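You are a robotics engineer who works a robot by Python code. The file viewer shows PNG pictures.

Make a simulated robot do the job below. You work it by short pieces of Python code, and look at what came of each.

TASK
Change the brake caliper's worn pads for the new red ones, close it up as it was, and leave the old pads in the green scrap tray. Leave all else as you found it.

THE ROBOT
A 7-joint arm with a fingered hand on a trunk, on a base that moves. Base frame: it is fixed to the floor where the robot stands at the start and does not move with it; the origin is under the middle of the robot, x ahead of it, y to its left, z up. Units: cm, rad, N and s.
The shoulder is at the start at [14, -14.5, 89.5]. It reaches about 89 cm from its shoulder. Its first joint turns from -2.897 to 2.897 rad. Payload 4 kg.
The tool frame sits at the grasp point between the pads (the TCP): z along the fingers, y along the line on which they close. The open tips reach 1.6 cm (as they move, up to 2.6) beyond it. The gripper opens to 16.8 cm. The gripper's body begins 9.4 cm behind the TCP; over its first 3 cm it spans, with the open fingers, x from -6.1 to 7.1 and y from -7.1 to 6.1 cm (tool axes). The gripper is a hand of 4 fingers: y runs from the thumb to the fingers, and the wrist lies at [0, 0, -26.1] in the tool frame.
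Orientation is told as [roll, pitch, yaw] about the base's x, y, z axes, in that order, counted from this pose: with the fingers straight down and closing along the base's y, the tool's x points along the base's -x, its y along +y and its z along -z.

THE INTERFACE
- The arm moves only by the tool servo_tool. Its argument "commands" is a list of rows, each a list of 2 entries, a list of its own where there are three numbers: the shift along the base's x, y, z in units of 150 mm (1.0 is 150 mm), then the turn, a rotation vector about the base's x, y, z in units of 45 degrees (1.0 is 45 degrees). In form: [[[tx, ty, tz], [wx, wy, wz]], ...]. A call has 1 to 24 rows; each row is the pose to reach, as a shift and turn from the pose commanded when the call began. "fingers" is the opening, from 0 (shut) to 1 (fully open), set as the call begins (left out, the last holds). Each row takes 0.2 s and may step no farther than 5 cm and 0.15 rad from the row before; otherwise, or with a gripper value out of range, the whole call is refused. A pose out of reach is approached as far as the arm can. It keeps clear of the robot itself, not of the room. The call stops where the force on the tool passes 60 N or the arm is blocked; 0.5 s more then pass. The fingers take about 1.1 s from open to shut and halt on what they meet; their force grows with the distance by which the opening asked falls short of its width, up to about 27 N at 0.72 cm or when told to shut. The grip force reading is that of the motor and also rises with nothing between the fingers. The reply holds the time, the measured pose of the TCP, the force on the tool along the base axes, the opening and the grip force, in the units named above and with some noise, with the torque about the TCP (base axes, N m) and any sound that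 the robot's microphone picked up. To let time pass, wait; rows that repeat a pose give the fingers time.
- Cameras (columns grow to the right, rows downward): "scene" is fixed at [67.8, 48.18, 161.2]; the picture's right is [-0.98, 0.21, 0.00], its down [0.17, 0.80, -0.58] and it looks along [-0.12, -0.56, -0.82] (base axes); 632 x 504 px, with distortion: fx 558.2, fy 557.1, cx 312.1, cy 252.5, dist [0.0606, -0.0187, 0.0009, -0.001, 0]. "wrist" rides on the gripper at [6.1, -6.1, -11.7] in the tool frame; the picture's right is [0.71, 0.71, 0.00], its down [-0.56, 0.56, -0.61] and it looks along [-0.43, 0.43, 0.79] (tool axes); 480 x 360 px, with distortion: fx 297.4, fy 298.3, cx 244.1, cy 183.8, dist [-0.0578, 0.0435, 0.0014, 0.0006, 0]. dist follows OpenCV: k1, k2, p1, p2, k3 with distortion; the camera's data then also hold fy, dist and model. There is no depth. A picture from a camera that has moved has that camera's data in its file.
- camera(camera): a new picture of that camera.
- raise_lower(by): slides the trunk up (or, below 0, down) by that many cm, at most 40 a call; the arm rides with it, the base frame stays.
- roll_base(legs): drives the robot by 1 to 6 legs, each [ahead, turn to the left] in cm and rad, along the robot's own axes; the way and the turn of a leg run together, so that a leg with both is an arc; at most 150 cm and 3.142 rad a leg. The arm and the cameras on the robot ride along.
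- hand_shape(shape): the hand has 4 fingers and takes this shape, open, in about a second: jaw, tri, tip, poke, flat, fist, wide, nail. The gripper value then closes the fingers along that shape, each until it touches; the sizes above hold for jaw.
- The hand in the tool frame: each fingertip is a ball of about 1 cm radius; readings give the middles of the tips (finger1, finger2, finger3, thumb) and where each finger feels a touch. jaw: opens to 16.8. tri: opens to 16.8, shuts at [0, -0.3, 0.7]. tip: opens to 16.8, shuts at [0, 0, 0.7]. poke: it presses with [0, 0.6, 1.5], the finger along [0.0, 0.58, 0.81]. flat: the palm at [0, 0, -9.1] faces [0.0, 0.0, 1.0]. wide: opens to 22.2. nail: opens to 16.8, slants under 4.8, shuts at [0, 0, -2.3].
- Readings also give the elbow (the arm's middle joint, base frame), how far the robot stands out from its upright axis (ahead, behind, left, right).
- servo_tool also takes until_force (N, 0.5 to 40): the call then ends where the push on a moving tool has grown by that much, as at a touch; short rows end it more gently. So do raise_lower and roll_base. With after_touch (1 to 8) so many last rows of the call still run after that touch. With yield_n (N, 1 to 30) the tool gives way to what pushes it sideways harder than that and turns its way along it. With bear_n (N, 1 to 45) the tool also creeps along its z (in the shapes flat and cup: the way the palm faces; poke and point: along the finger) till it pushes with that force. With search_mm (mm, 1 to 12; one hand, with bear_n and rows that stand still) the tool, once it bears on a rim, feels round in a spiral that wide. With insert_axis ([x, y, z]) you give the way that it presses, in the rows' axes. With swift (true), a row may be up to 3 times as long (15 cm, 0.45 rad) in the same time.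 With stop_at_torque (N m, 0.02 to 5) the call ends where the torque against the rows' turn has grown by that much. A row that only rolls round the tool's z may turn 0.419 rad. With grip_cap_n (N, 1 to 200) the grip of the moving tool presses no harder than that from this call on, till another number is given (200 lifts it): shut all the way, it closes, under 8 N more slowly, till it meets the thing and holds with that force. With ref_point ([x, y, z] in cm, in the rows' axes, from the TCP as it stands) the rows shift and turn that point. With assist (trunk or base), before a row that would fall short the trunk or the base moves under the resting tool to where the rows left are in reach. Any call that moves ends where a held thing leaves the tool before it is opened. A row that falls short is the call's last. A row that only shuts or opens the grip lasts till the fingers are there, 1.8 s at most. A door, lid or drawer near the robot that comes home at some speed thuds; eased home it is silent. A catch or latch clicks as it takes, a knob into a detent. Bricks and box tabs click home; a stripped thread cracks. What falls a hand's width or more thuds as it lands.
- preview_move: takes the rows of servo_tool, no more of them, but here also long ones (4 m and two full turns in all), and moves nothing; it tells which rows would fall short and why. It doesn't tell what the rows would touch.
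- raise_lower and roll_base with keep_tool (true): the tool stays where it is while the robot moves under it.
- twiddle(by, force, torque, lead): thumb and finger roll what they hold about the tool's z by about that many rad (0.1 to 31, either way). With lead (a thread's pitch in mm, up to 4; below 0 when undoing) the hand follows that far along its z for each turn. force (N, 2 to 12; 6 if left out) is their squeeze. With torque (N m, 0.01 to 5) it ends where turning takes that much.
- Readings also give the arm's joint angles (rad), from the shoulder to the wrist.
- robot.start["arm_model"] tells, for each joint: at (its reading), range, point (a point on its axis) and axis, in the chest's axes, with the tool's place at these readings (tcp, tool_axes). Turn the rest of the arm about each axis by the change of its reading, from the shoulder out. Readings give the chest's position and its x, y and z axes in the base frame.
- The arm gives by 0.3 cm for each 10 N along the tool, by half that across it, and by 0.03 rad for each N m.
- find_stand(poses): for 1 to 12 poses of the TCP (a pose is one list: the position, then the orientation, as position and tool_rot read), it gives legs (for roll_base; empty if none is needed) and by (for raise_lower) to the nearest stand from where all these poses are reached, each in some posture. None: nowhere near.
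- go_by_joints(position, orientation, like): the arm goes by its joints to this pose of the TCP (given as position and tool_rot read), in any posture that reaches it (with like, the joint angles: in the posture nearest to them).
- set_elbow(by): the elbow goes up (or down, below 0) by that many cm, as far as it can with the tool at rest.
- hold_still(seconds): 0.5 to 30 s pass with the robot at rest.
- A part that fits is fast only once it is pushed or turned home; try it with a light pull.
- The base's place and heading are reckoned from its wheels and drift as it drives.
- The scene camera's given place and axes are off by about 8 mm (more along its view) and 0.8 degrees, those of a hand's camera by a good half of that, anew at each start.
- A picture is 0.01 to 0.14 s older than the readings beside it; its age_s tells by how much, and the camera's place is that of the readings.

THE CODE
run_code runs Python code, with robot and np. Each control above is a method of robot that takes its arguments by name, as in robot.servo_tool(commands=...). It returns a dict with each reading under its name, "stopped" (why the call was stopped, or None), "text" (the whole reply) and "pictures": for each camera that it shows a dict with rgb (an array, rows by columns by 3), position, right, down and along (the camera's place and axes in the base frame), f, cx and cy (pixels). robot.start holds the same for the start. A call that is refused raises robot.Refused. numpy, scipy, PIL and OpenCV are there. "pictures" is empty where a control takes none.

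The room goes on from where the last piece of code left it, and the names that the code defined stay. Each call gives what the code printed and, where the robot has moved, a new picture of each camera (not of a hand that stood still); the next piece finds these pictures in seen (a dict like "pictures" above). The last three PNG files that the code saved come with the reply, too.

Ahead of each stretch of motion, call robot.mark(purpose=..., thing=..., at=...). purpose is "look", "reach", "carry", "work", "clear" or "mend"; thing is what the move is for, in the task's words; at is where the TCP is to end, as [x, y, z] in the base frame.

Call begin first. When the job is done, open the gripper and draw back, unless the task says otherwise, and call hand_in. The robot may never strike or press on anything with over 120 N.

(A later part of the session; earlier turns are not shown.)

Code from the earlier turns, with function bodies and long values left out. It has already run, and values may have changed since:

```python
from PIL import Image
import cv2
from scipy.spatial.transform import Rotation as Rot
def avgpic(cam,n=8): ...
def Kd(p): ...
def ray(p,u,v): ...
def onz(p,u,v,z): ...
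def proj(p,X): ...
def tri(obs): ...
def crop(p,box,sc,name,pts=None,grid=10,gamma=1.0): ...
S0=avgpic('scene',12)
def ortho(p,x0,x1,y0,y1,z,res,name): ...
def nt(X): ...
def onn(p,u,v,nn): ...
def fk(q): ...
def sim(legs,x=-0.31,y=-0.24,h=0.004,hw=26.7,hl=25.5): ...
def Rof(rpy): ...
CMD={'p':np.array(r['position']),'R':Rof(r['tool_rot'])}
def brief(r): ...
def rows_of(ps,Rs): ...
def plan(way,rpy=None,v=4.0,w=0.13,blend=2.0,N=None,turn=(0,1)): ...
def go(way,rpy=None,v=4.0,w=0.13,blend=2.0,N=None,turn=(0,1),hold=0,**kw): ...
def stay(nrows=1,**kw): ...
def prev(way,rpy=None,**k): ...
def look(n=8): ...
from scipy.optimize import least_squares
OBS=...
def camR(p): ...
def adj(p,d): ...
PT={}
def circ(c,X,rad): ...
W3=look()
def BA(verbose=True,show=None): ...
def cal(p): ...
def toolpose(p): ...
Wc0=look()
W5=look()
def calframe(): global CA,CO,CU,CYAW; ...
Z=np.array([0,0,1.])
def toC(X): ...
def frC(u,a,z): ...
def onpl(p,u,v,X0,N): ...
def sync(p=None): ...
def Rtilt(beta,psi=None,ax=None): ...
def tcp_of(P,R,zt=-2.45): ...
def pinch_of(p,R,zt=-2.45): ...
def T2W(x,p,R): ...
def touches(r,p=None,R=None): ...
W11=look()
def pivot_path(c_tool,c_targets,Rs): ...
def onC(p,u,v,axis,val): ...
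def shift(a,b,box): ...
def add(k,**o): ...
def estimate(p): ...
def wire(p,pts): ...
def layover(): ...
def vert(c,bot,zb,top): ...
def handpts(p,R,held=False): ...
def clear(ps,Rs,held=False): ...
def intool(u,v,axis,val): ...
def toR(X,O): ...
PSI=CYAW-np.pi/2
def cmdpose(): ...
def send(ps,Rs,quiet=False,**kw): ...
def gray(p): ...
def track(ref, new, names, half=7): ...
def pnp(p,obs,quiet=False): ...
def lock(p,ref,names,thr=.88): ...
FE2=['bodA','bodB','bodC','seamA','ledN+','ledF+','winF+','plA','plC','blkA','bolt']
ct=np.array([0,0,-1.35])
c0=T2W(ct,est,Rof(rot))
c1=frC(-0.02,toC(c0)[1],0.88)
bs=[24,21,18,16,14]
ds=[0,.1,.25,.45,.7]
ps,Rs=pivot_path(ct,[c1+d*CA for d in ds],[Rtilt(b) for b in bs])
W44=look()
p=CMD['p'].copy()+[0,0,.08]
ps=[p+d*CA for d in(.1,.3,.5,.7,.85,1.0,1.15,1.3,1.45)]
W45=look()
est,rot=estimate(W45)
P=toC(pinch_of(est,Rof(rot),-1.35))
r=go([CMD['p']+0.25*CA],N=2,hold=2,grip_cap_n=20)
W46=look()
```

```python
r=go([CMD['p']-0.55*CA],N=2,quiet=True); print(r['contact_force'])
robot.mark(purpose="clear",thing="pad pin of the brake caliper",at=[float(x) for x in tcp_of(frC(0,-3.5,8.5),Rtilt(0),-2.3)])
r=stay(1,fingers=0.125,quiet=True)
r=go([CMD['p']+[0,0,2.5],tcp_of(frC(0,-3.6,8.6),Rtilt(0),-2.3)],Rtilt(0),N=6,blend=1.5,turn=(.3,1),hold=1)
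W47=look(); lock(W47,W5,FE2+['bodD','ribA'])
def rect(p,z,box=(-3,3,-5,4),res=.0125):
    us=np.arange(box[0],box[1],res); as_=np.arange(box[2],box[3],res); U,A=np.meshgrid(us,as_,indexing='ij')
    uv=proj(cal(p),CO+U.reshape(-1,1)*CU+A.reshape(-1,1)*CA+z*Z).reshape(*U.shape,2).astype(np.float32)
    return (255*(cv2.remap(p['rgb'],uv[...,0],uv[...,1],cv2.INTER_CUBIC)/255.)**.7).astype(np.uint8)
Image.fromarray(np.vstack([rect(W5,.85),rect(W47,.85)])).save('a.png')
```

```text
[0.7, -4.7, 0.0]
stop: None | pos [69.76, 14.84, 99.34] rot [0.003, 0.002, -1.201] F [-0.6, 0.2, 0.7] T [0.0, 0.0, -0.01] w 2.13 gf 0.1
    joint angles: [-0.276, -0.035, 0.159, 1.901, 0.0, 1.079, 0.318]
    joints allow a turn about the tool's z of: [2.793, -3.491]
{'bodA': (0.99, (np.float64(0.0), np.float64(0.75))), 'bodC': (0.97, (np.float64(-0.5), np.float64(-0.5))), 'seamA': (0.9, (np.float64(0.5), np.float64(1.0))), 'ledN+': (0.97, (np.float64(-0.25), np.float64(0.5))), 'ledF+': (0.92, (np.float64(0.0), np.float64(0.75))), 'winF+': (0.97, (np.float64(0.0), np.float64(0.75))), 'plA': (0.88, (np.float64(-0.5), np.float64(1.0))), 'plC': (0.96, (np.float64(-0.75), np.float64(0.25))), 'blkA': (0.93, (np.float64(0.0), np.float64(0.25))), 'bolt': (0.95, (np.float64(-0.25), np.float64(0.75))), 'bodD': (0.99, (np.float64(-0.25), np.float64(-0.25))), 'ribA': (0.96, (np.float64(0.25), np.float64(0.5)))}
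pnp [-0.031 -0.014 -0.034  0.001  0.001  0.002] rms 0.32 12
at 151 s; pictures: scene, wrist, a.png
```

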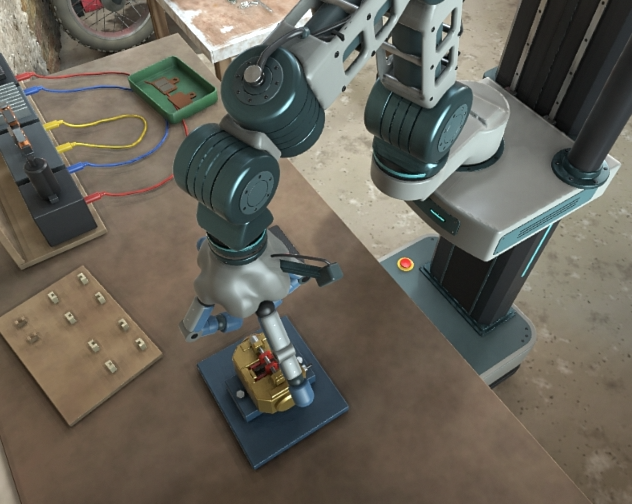

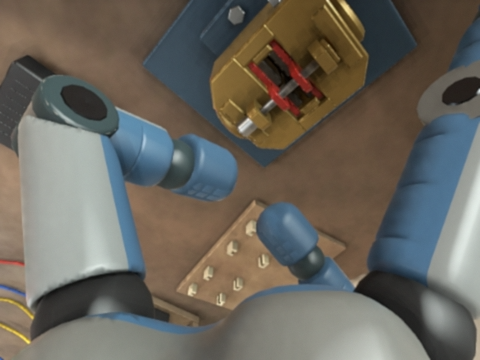

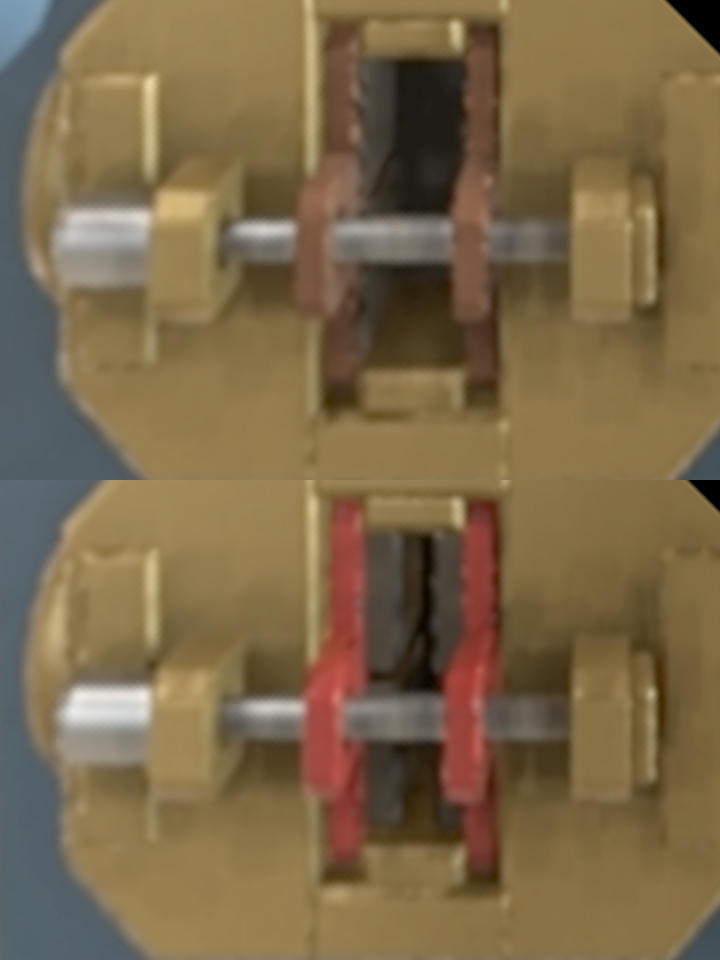

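```python
est,rot=estimate(W47); CMD['p']=(est+CMD['p'])/2
RC=Rof([0,0,-1.201]); cp=np.array([63.88,-5.02,0])
robot.mark(purpose="reach",thing="brake caliper's cover",at=[63.9,-5.0,86.8])
r=robot.hand_shape(shape='tip'); LAST=r
ps,Rs=plan([cp+[0.5,1.5,98.5],cp+[0,0,90.5]],RC,blend=6,v=4)
for p_,R_ in zip(ps,Rs): print(toC(T2W([12.4,0,-1.3],p_,R_)).round(1),end=' ')
print(robot.preview_move(commands=rows_of(ps,Rs))['text'][:60])
r=send(ps+[ps[-1]],Rs+[Rs[-1]],fingers=0.38)
W48=look()
crop(W48,(140,30,380,260),5,'a.png',gamma=.6)
```

```text
[-0.4  8.3  7.5] [-1.5  6.9  7.4] [-3.4  4.4  7.3] [-5.6  1.5  7.1] [-7.8 -1.4  6.9] [-10.   -4.2   6.2] [-11.7  -6.3   3.9] [-12.4  -7.2   1. ] [-12.6  -7.5  -0.7] [-12.7  -7.6  -1.3] every row is in reach
fingertips at the last pose, as now be
stop: None | pos [64.0, -5.18, 90.43] rot [0.003, -0.001, -1.207] F [-0.7, 0.2, -1.0] T [-0.01, 0.0, 0.03] w 6.31 gf 0.0
    joint angles: [0.421, -0.67, -0.089, 2.564, 0.002, 0.663, 0.264]
    joints allow a turn about the tool's z of: [2.618, -3.316]
at 155 s; pictures: scene, wrist, a.png
```

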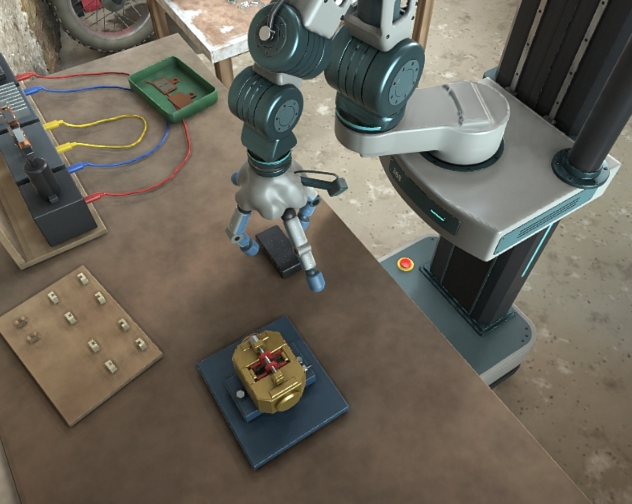

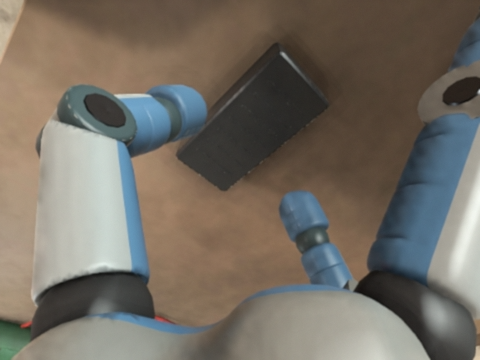

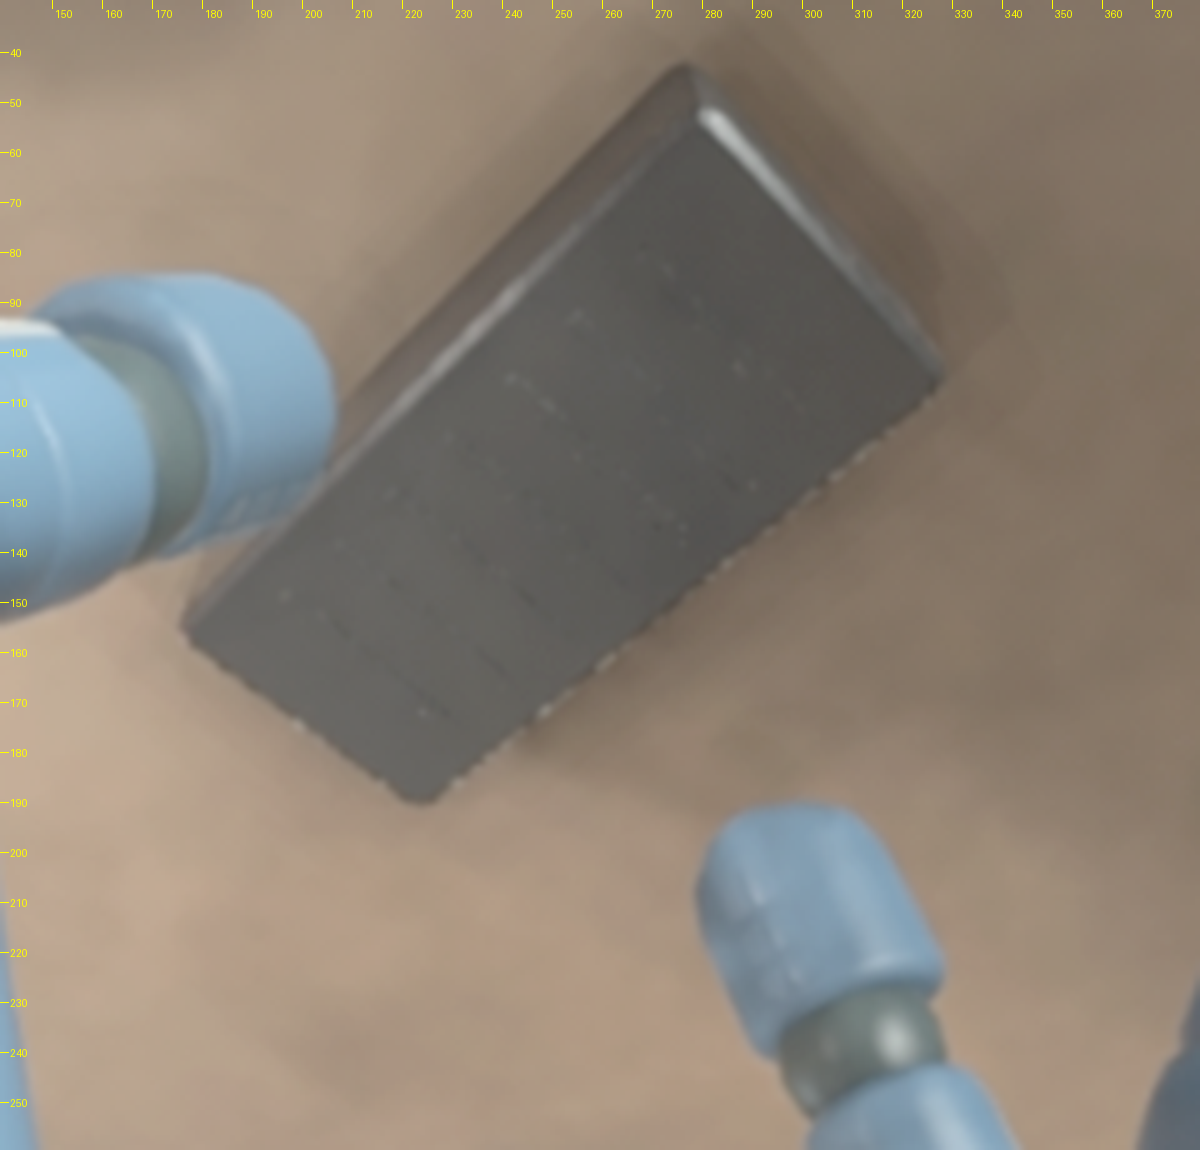

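```python
def quad(p,px,z):
    Q=np.array([onz(cal(p),*q,z) for q in px]); d=Q[1]-Q[0]+Q[2]-Q[3]; e=Q[3]-Q[0]+Q[2]-Q[1]
    return Q.mean(0),(2*(np.arctan2(d[1],d[0])-np.pi/2)+np.arctan2(e[1],e[0]))/3,np.linalg.norm(d)/2,np.linalg.norm(e)/2
cq=quad(W48,[(175.5,155),(280.5,51),(329,104),(223.5,191)],86.78); print(cq,CYAW)
ref=quad(W3,[OBS[k]['W3'] for k in('covA','covB','covC','covD')],PT['covA'][2]); print(toC(ref[0]),ref[1:],PT['covA'])
est,rot=sync(W48); print(est,rot,CMD['p'])
CMD['p']=est.copy(); CMD['R']=Rof(rot)
RC=Rof([0,0,cq[1]-ref[1]+PSI])
ps,Rs=plan([[cq[0][0],cq[0][1],86.95]],RC,N=5); print(robot.preview_move(commands=rows_of(ps,Rs))['text'])
```

```text
(array([63.539, -5.06 , 86.78 ]), np.float64(0.37066072759497554), np.float64(8.937918324586324), np.float64(4.1639049678003035)) 0.37463884819618476
[-0.033  0.02   1.945] (np.float64(0.3746705048884517), np.float64(8.801736698032924), np.float64(4.131470292290959)) [68.022 13.448 95.093]
[63.976 -5.239 90.47 ] [ 0.002 -0.001 -1.208] [63.88 -5.02 90.5 ]
every row is in reach
fingertips at the last pose, as now bent (base frame): [[59.0, 6.6, 88.3], [67.4, -3.4, 86.3], [68.1, -16.4, 88.3], [59.7, -6.4, 86.3]]
at 155 s; pictures: scene, wrist
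```

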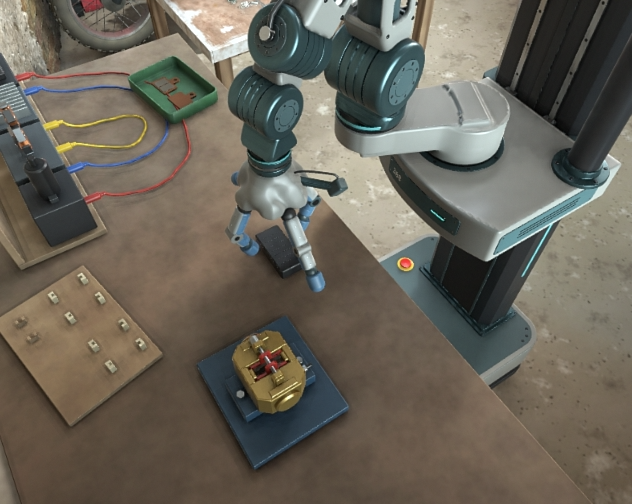

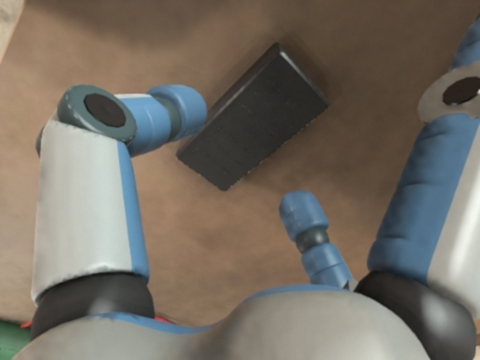

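```python
r=go([[63.5,-5.02,87.3]],RC,N=4,quiet=True)
r=go([CMD['p']+[0,0,-.6]],N=3,until_force=2.5)
r=stay(4,fingers=0.0,grip_cap_n=200); print(r['fingertips'])
W49=look()
crop(W49,(140,50,380,260),5,'a.png',gamma=.6); crop(Wc0,(140,50,380,260),5,'b.png',gamma=.6)
```

```text
stop: stopped in row 3: the force on the tool changed by as much as was asked; the commanded pose now lies on the row's line, as far along as the tool got | pos [63.61, -4.88, 86.8] rot [0.003, 0.0, -1.199] F [0.1, 0.1, 0.9] T [0.0, 0.02, 0.0] w 6.35 gf 0.0
    touch: [-, -, -, [0.01, -4.34, 1.73]]
    joint angles: [0.567, -0.918, 0.103, 2.529, 0.002, 0.508, 0.356]
    joints allow a turn about the tool's z of: [2.618, -3.316]
    stopped in row 3: the force on the tool changed by as much as was asked; the commanded pose now lies on the row's line, as far along as the tool got
stop: None | pos [63.61, -4.87, 86.78] rot [0.003, 0.0, -1.199] F [0.4, -0.1, 0.4] T [0.01, 0.0, 0.01] w 4.04 gf 26.5
    mean force: [0.07, -0.2, 1.28]
    touch: [-, [0.0, 2.21, 0.71], -, [0.02, -2.27, 0.63]]
    joint angles: [0.567, -0.918, 0.101, 2.531, 0.002, 0.506, 0.356]
    joints allow a turn about the tool's z of: [2.618, -3.316]
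[[12.11, -0.03, -1.0], [-0.08, 2.82, 0.7], [-12.22, 0.07, -1.0], [-0.06, -2.92, 0.61]]
at 159 s; pictures: scene, wrist, a.png, b.png
```

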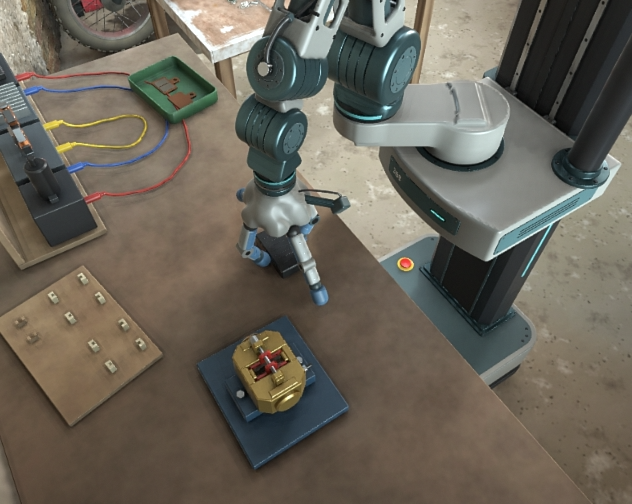

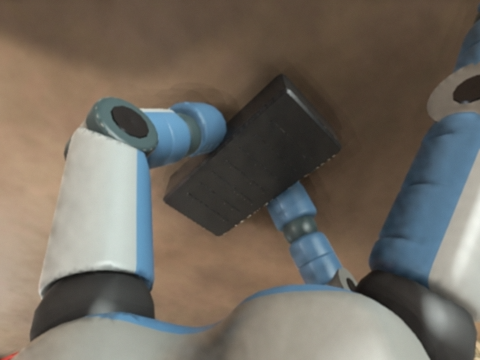

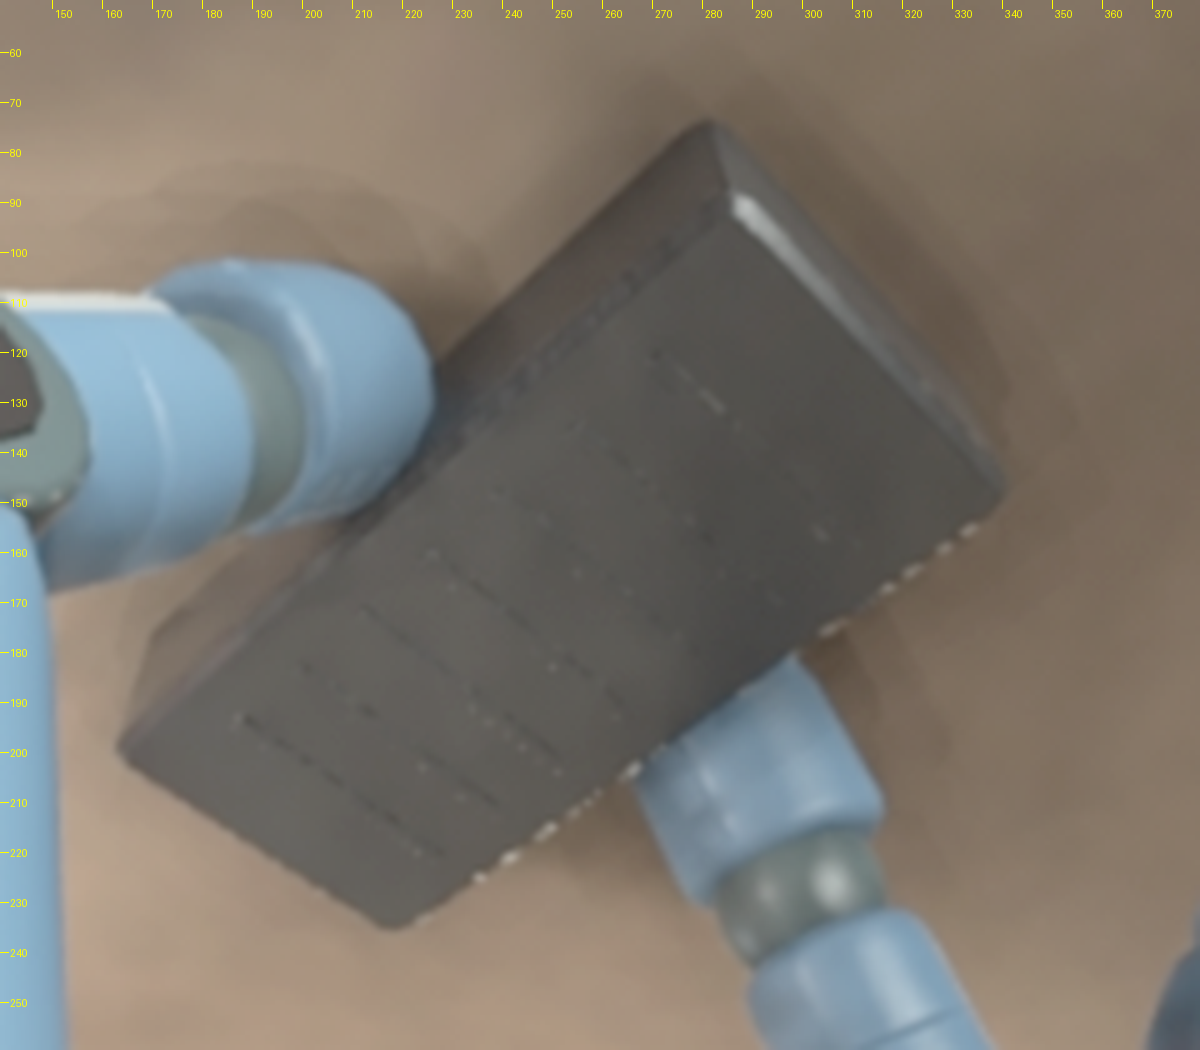

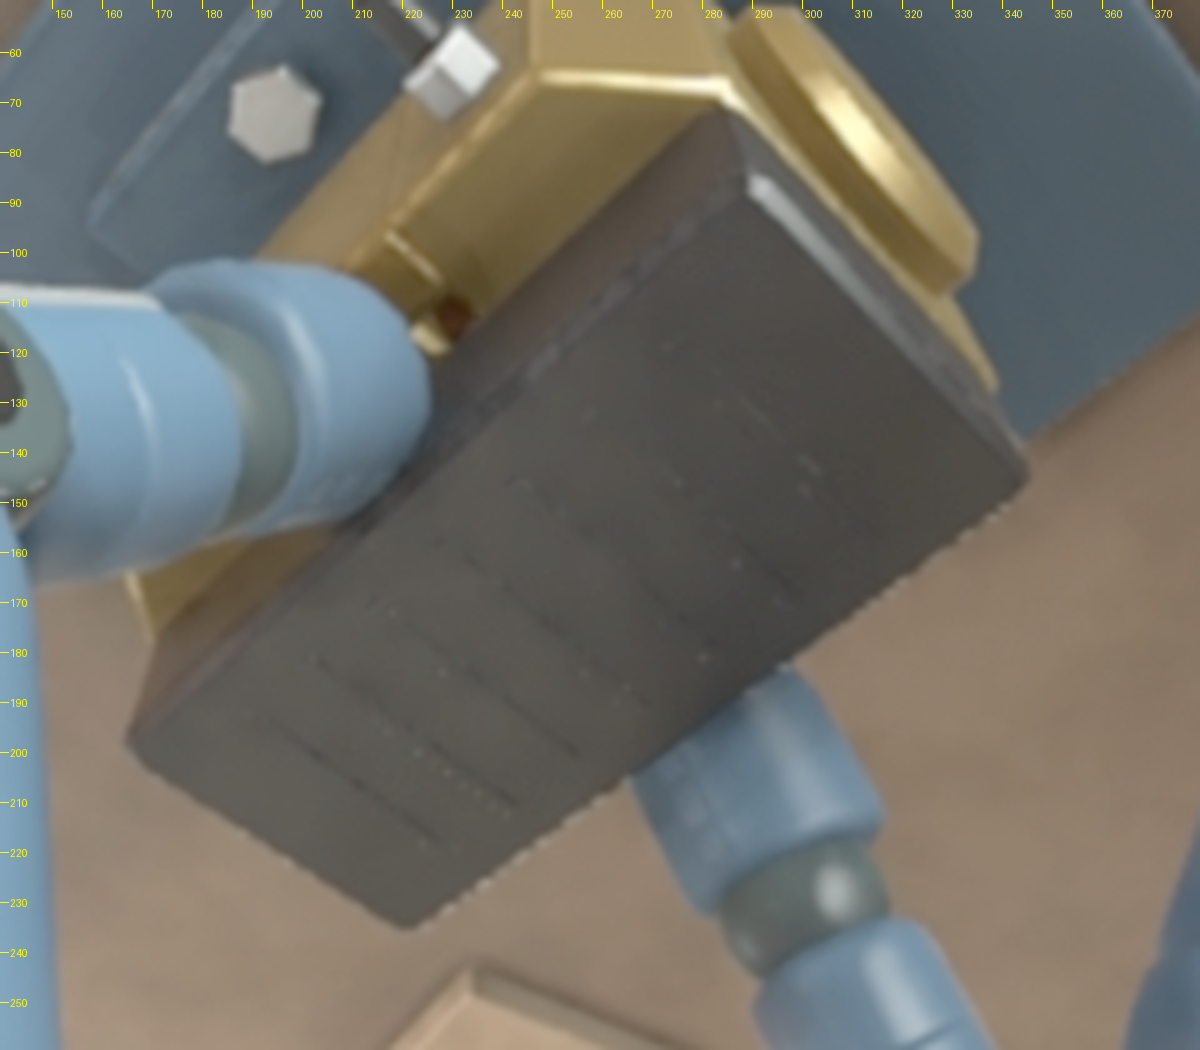

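```python
robot.mark(purpose="carry",thing="brake caliper's cover",at=[68.45,18.3,94.95])
p=CMD['p'].copy(); tg=frC(0.05,0.05,4.3)
ps,Rs=plan([p+[0,0,12.5],tg+[0,-1,2],tg],Rof([0,0,PSI]),blend=[7,2],v=3.8)
for p_,R_ in zip(ps,Rs): print(toC(T2W([9.8,0,1.7],p_,R_)).round(1),end=' ')
print(robot.preview_move(commands=rows_of(ps,Rs))['text'][:60])
r=send(ps+[ps[-1]],Rs+[Rs[-1]])
W50=look(); lock(W50,W3,['bodA','bodB','plA','plC','blkA','bolt','blkB']); est,rot=estimate(W50); print(toC(est),rot)
crop(W50,(140,20,380,260),5,'a.png',gamma=.6)
```

```text
[-12.9 -10.   -7.5] [-12.9 -10.   -5.8] [-12.9 -10.   -2.9] [-12.7  -9.6   0.5] [-11.6  -8.    3.3] [-9.8 -5.3  4.4] [-7.9 -2.4  4.5] [-6.   0.4  4.5] [-4.1  3.3  4.6] [-2.2  6.1  4.6] [-0.6  8.5  4.3] [-0.1  9.6  3.1] [0.1 9.8 2.6] every row is in reach
fingertips at the last pose, as now be
stop: None | pos [68.27, 18.28, 97.34] rot [-0.003, -0.004, -1.191] F [1.0, -0.5, -0.9] T [-0.03, -0.03, 0.02] w 4.05 gf 26.8
    touch: [-, [-0.05, 2.21, 0.62], -, [-0.02, -2.26, 0.52]]
    joint angles: [0.243, -0.852, 0.379, 1.669, 0.002, 1.098, 0.606]
    joints allow a turn about the tool's z of: [2.443, -3.665]
{'bodA': (0.03, (np.float64(-1.0), np.float64(-4.0))), 'bodB': (0.94, (np.float64(1.0), np.float64(-3.25))), 'plA': (0.29, (np.float64(-4.0), np.float64(4.0))), 'plC': (0.94, (np.float64(0.75), np.float64(-2.5))), 'blkA': (0.27, (np.float64(-4.0), np.float64(-2.0))), 'bolt': (0.99, (np.float64(0.5), np.float64(-2.75))), 'blkB': (0.98, (np.float64(0.75), np.float64(-3.0)))}
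pnp [-0.04   0.114  0.019 -0.003 -0.     0.   ] rms 0.09 4
[-0.153  0.074  4.402] [-0.003 -0.005 -1.191]
at 162 s; pictures: scene, wrist, a.png
```

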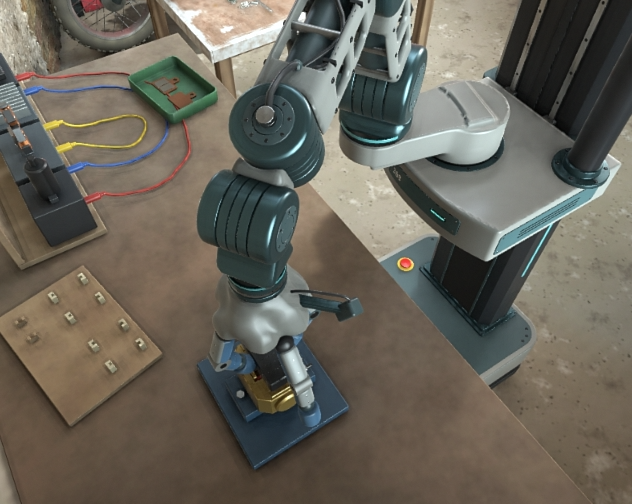

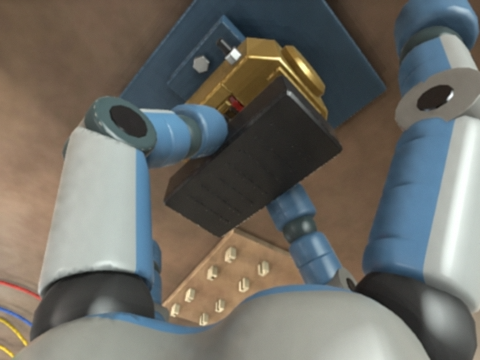

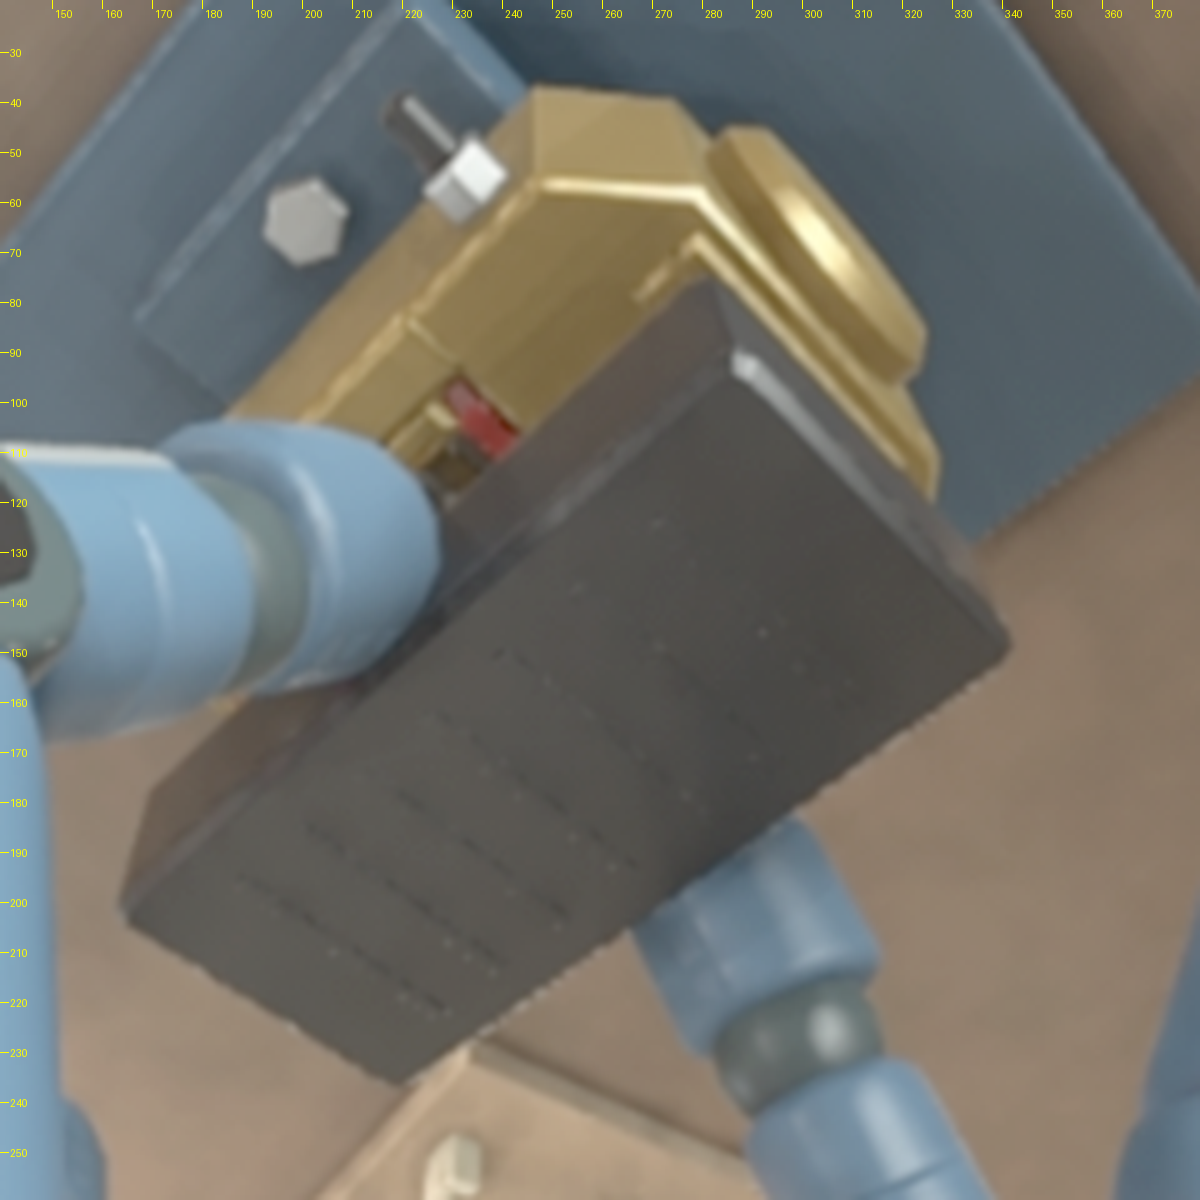

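```python
lock(Wc0,W3,['bodB','plA','plC','bolt','blkB','blkA'])
pxo=[(164.5,197.5),(290,85.5),(345.7,144.3),(221,235.7),(283.5,70),(170.5,177)]
zs=[1.93]*4+[0.03]*2
M=np.array([onz(cal(Wc0),*q,CO[2]+z) for q,z in zip(pxo,zs)]); print([toC(m).round(2) for m in M])
Mc=M[:4].mean(0)
def coverfit(p,px,dz0):
    def f(x):
        X=Rot.from_rotvec(x[3]*CU+x[4]*CA+x[5]*Z).apply(M-Mc)+Mc+x[0]*CU+x[1]*CA+x[2]*Z
        return np.r_[(proj(cal(p),X)-px).ravel()/.6,(x[2]-dz0)/.12,x[3:5]/.012]
    so=least_squares(f,[0,0,dz0,0,0,0]); print('cover off (u,a,z, ru,ra,rz)',so.x,'rms',np.sqrt((so.fun[:12]**2).mean()).round(2)); return so.x
e0,r0=estimate(Wc0); print('seated hand',toC(e0),r0)
pxn=[(163.3,201.5),(286.5,91.5),(342.3,148.5),(219.5,237),(281.3,74.5),(170,177.5)]
x=coverfit(W50,pxn,toC(est)[2]-toC(e0)[2])
```

```text
{'bodB': (0.94, (np.float64(0.75), np.float64(-1.25))), 'plA': (0.68, (np.float64(4.0), np.float64(3.75))), 'plC': (0.92, (np.float64(0.0), np.float64(-1.5))), 'bolt': (0.99, (np.float64(0.25), np.float64(-1.0))), 'blkB': (0.98, (np.float64(0.75), np.float64(-1.0))), 'blkA': (0.31, (np.float64(2.25), np.float64(4.0)))}
pnp [-0.037  0.047 -0.028 -0.001  0.     0.001] rms 0.2 4
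[array([-2.12, -4.37,  1.93]), array([-2.  ,  4.38,  1.93]), array([2.05, 4.43, 1.93]), array([ 2.1 , -4.47,  1.93]), array([-2.09,  4.36,  0.03]), array([-2.13, -4.43,  0.03])]
seated hand [ 0.052 -0.177  1.81 ] [-0.002  0.004 -1.201]
cover off (u,a,z, ru,ra,rz) [-0.13   0.012  2.588  0.009  0.009  0.014] rms 1.1
at 162 s; pictures: none, as the robot has not moved
```

```python
Rn=Rot.from_rotvec(-0.012*Z-0.004*CA)*CMD['R']
r=go([CMD['p']+0.11*CU+[0,0,-0.6],CMD['p']+0.11*CU+[0,0,-2.05]],Rn,N=5,blend=.3,turn=(0,.4),until_force=3)
W51=look(); lock(W51,Wc0,['bodB','plC','bolt','blkB']); est,rot=estimate(W51); print(toC(est),rot)
x=coverfit(W51,pxn,toC(est)[2]-toC(e0)[2])
crop(W51,(140,30,380,260),5,'a.png',gamma=.6,pts=pxn)
```

```text
stop: None | pos [68.49, 18.36, 95.48] rot [0.003, 0.004, -1.208] F [0.4, 0.0, -0.4] T [0.02, 0.0, 0.01] w 4.05 gf 27.2
    touch: [-, [0.0, 2.21, 0.65], -, [-0.02, -2.21, 0.51]]
    joint angles: [0.251, -0.853, 0.407, 1.698, -0.005, 1.031, 0.623]
    joints allow a turn about the tool's z of: [2.443, -3.665]
{'bodB': (0.97, (np.float64(1.5), np.float64(2.0))), 'plC': (0.93, (np.float64(-0.25), np.float64(0.5))), 'bolt': (0.99, (np.float64(1.25), np.float64(1.25))), 'blkB': (0.97, (np.float64(1.0), np.float64(1.75)))}
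pnp [-0.064 -0.036 -0.109  0.     0.     0.001] rms 0.21 4
[0.055 0.018 2.421] [ 0.001  0.005 -1.208]
cover off (u,a,z, ru,ra,rz) [ 0.082 -0.047  0.592  0.016  0.006 -0.005] rms 1.11
at 163 s; pictures: scene, wrist, a.png
```

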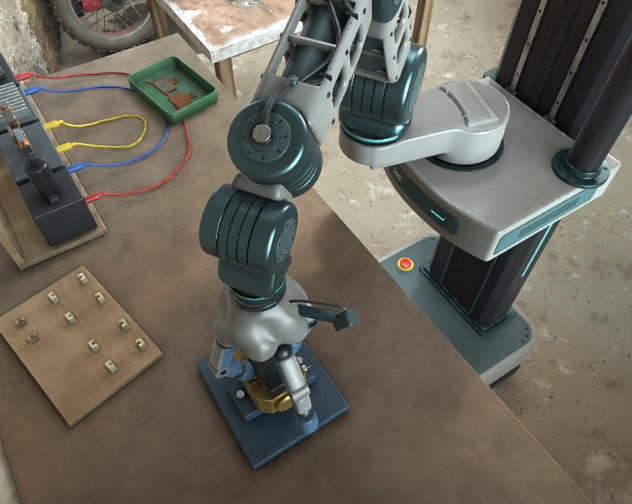

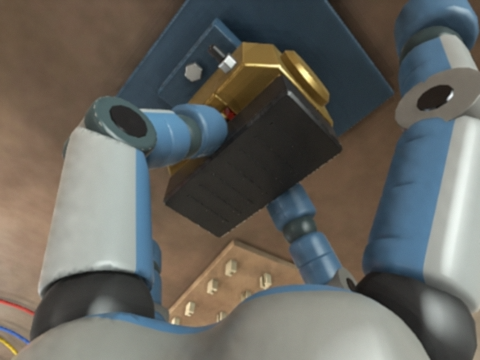

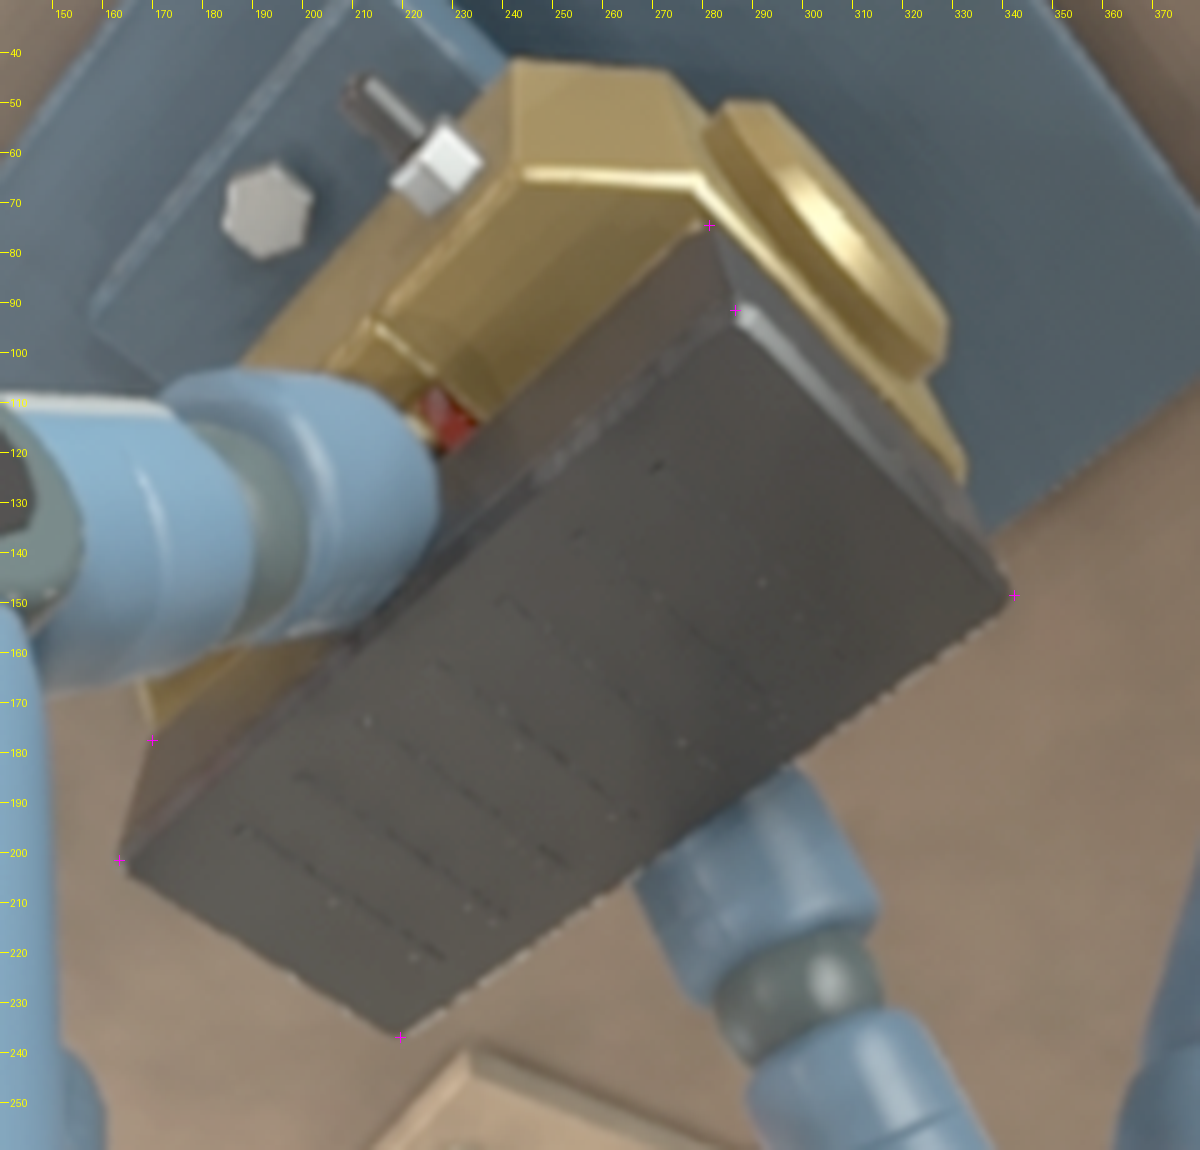

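```python
robot.mark(purpose="work",thing="brake caliper's cover (press it on)",at=[68.45,18.3,94.9])
p=CMD['p'].copy()-0.07*CU+0.04*CA
ps=[p+[0,0,-d] for d in(.08,.25,.42,.6,.78,.96,1.14)]
r=send(ps,[CMD['R']]*len(ps),until_force=14)
W52=look(); lock(W52,Wc0,['bodB','plC','bolt','blkB']); est,rot=estimate(W52); print(toC(est),rot,touches(r))
crop(W52,(140,50,380,260),5,'a.png',gamma=.6)
```

```text
stop: stopped in row 7: the force on the tool changed by as much as was asked; the commanded pose now lies on the row's line, as far along as the tool got | pos [68.52, 18.45, 94.82] rot [0.007, 0.002, -1.207] F [0.6, 0.4, 1.1] T [0.05, -0.08, 0.04] w 4.1 gf 27.2
    touch: [-, [-0.01, 2.16, 0.71], -, [0.04, -2.27, 0.58]]
    joint angles: [0.246, -0.857, 0.414, 1.71, 0.01, 1.012, 0.618]
    joints allow a turn about the tool's z of: [2.443, -3.665]
    heard: snap
    stopped in row 7: the force on the tool changed by as much as was asked; the commanded pose now lies on the row's line, as far along as the tool got
{'bodB': (0.97, (np.float64(0.5), np.float64(-1.5))), 'plC': (0.88, (np.float64(-1.75), np.float64(-4.0))), 'bolt': (0.99, (np.float64(0.0), np.float64(-1.25))), 'blkB': (0.97, (np.float64(0.0), np.float64(-1.5)))}
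pnp [-0.047  0.066 -0.102 -0.003  0.001  0.004] rms 0.74 4
[0.001 0.09  2.013] [ 0.013 -0.    -1.211] [None, array([2.17, 0.05, 1.33]), None, array([-2.26,  0.16,  1.4 ])]
at 166 s; pictures: scene, wrist, a.png
```

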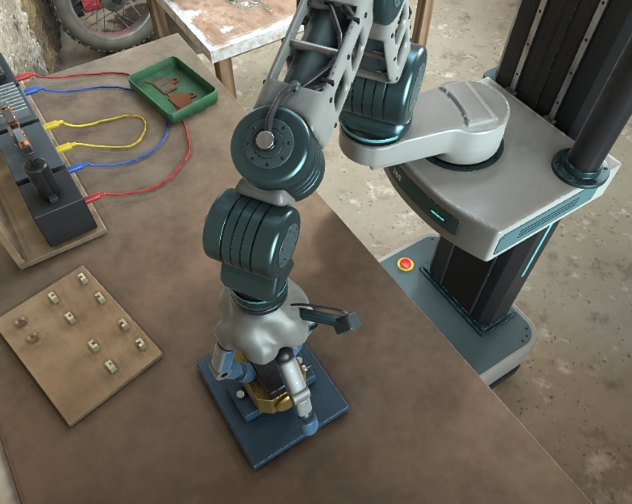

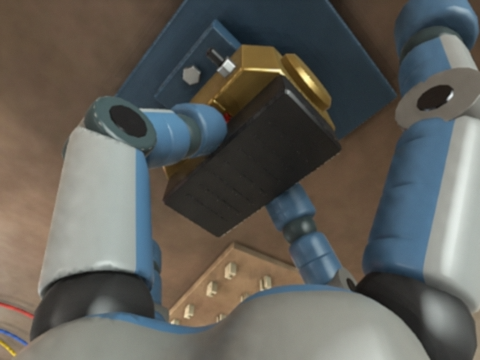

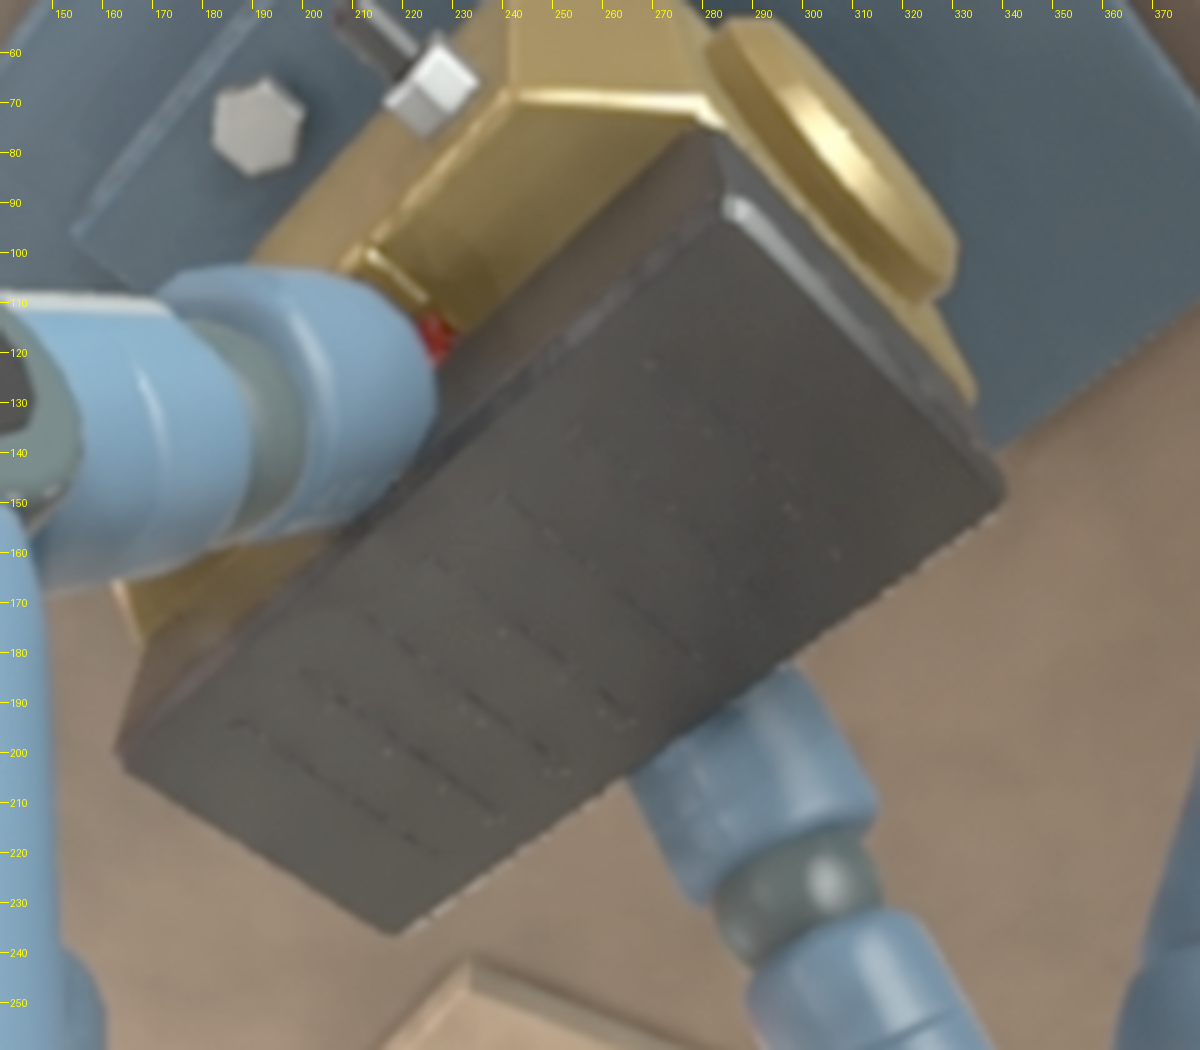

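```python
r=go([CMD['p']+[0,0,.2]],N=1,hold=3)
W53=look(4); print('cover',shift(W52,W53,(270,80,345,160)),'caliper',shift(W52,W53,(180,50,275,95)))
```

```text
stop: None | pos [68.51, 18.44, 94.83] rot [0.007, 0.0, -1.207] F [1.7, -0.1, -1.1] T [0.03, -0.11, 0.02] w 4.1 gf 27.0
    mean force: [2.37, -0.58, -1.61]
    touch: [-, [0.01, 2.13, 0.7], -, [0.08, -2.25, 0.63]]
    joint angles: [0.246, -0.859, 0.412, 1.712, 0.01, 1.012, 0.618]
    joints allow a turn about the tool's z of: [2.443, -3.665]
cover (array([0.142, 0.115], dtype=float32), 0.998) caliper (array([0.116, 0.125], dtype=float32), 0.998)
at 166 s; pictures: scene, wrist
```

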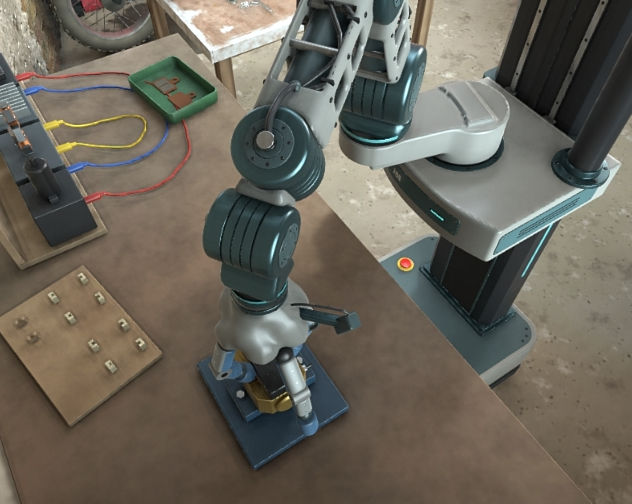

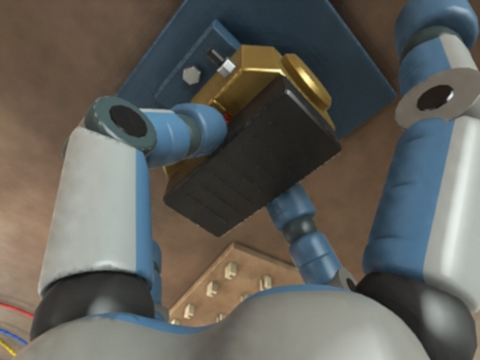

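```python
robot.mark(purpose="clear",thing="brake caliper's cover",at=[68,-6,110])
r=stay(1,fingers=0.32,quiet=True); print(r['grasp_force'],r['contact_force'])
p=CMD['p'].copy()
ps,Rs=plan([p+[0,0,11],[68,-6,110]],None,blend=6,v=4); print(robot.preview_move(commands=rows_of(ps,Rs))['text'][:40])
r=send(ps,Rs,fingers=1.0)
SE=avgpic('scene',12)
def pair(box,sc,name):
    ims=[Image.fromarray(s['rgb']).crop(box).resize(((box[2]-box[0])*sc,(box[3]-box[1])*sc),Image.LANCZOS) for s in(S0,SE)]
    Image.fromarray(np.hstack([np.array(i) for i in ims])).save(name)
pair((215,310,325,425),6,'a.png'); pair((0,30,240,270),3,'b.png')
print('cover',shift(S0,SE,(232,318,305,402)),'plate',shift(S0,SE,(190,340,350,475)),'board',shift(S0,SE,(60,335,170,430)),'tray',shift(S0,SE,(160,105,222,126)),'rig',shift(S0,SE,(0,150,110,270)))
```

```text
0.1 [-0.5, 0.7, -0.6]
every row is in reach
fingertips at the 
stop: None | pos [68.01, -6.0, 110.0] rot [0.006, 0.001, -1.207] F [0.6, -0.7, -0.3] T [0.0, 0.03, -0.01] w 16.74 gf 0.2
    joint angles: [0.651, -0.89, -0.202, 1.925, 0.009, 1.414, 0.246]
    joints allow a turn about the tool's z of: [3.142, -3.316]
cover (array([ 0.014, -0.03 ], dtype=float32), 0.875) plate (array([-0.09 ,  0.039], dtype=float32), 0.882) board (array([0.306, 0.265], dtype=float32), 0.955) tray (array([-0.869, -1.455], dtype=float32), 0.59) rig (array([-0.033, -0.278], dtype=float32), 0.963)
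at 171 s; pictures: scene, wrist, a.png, b.png
```

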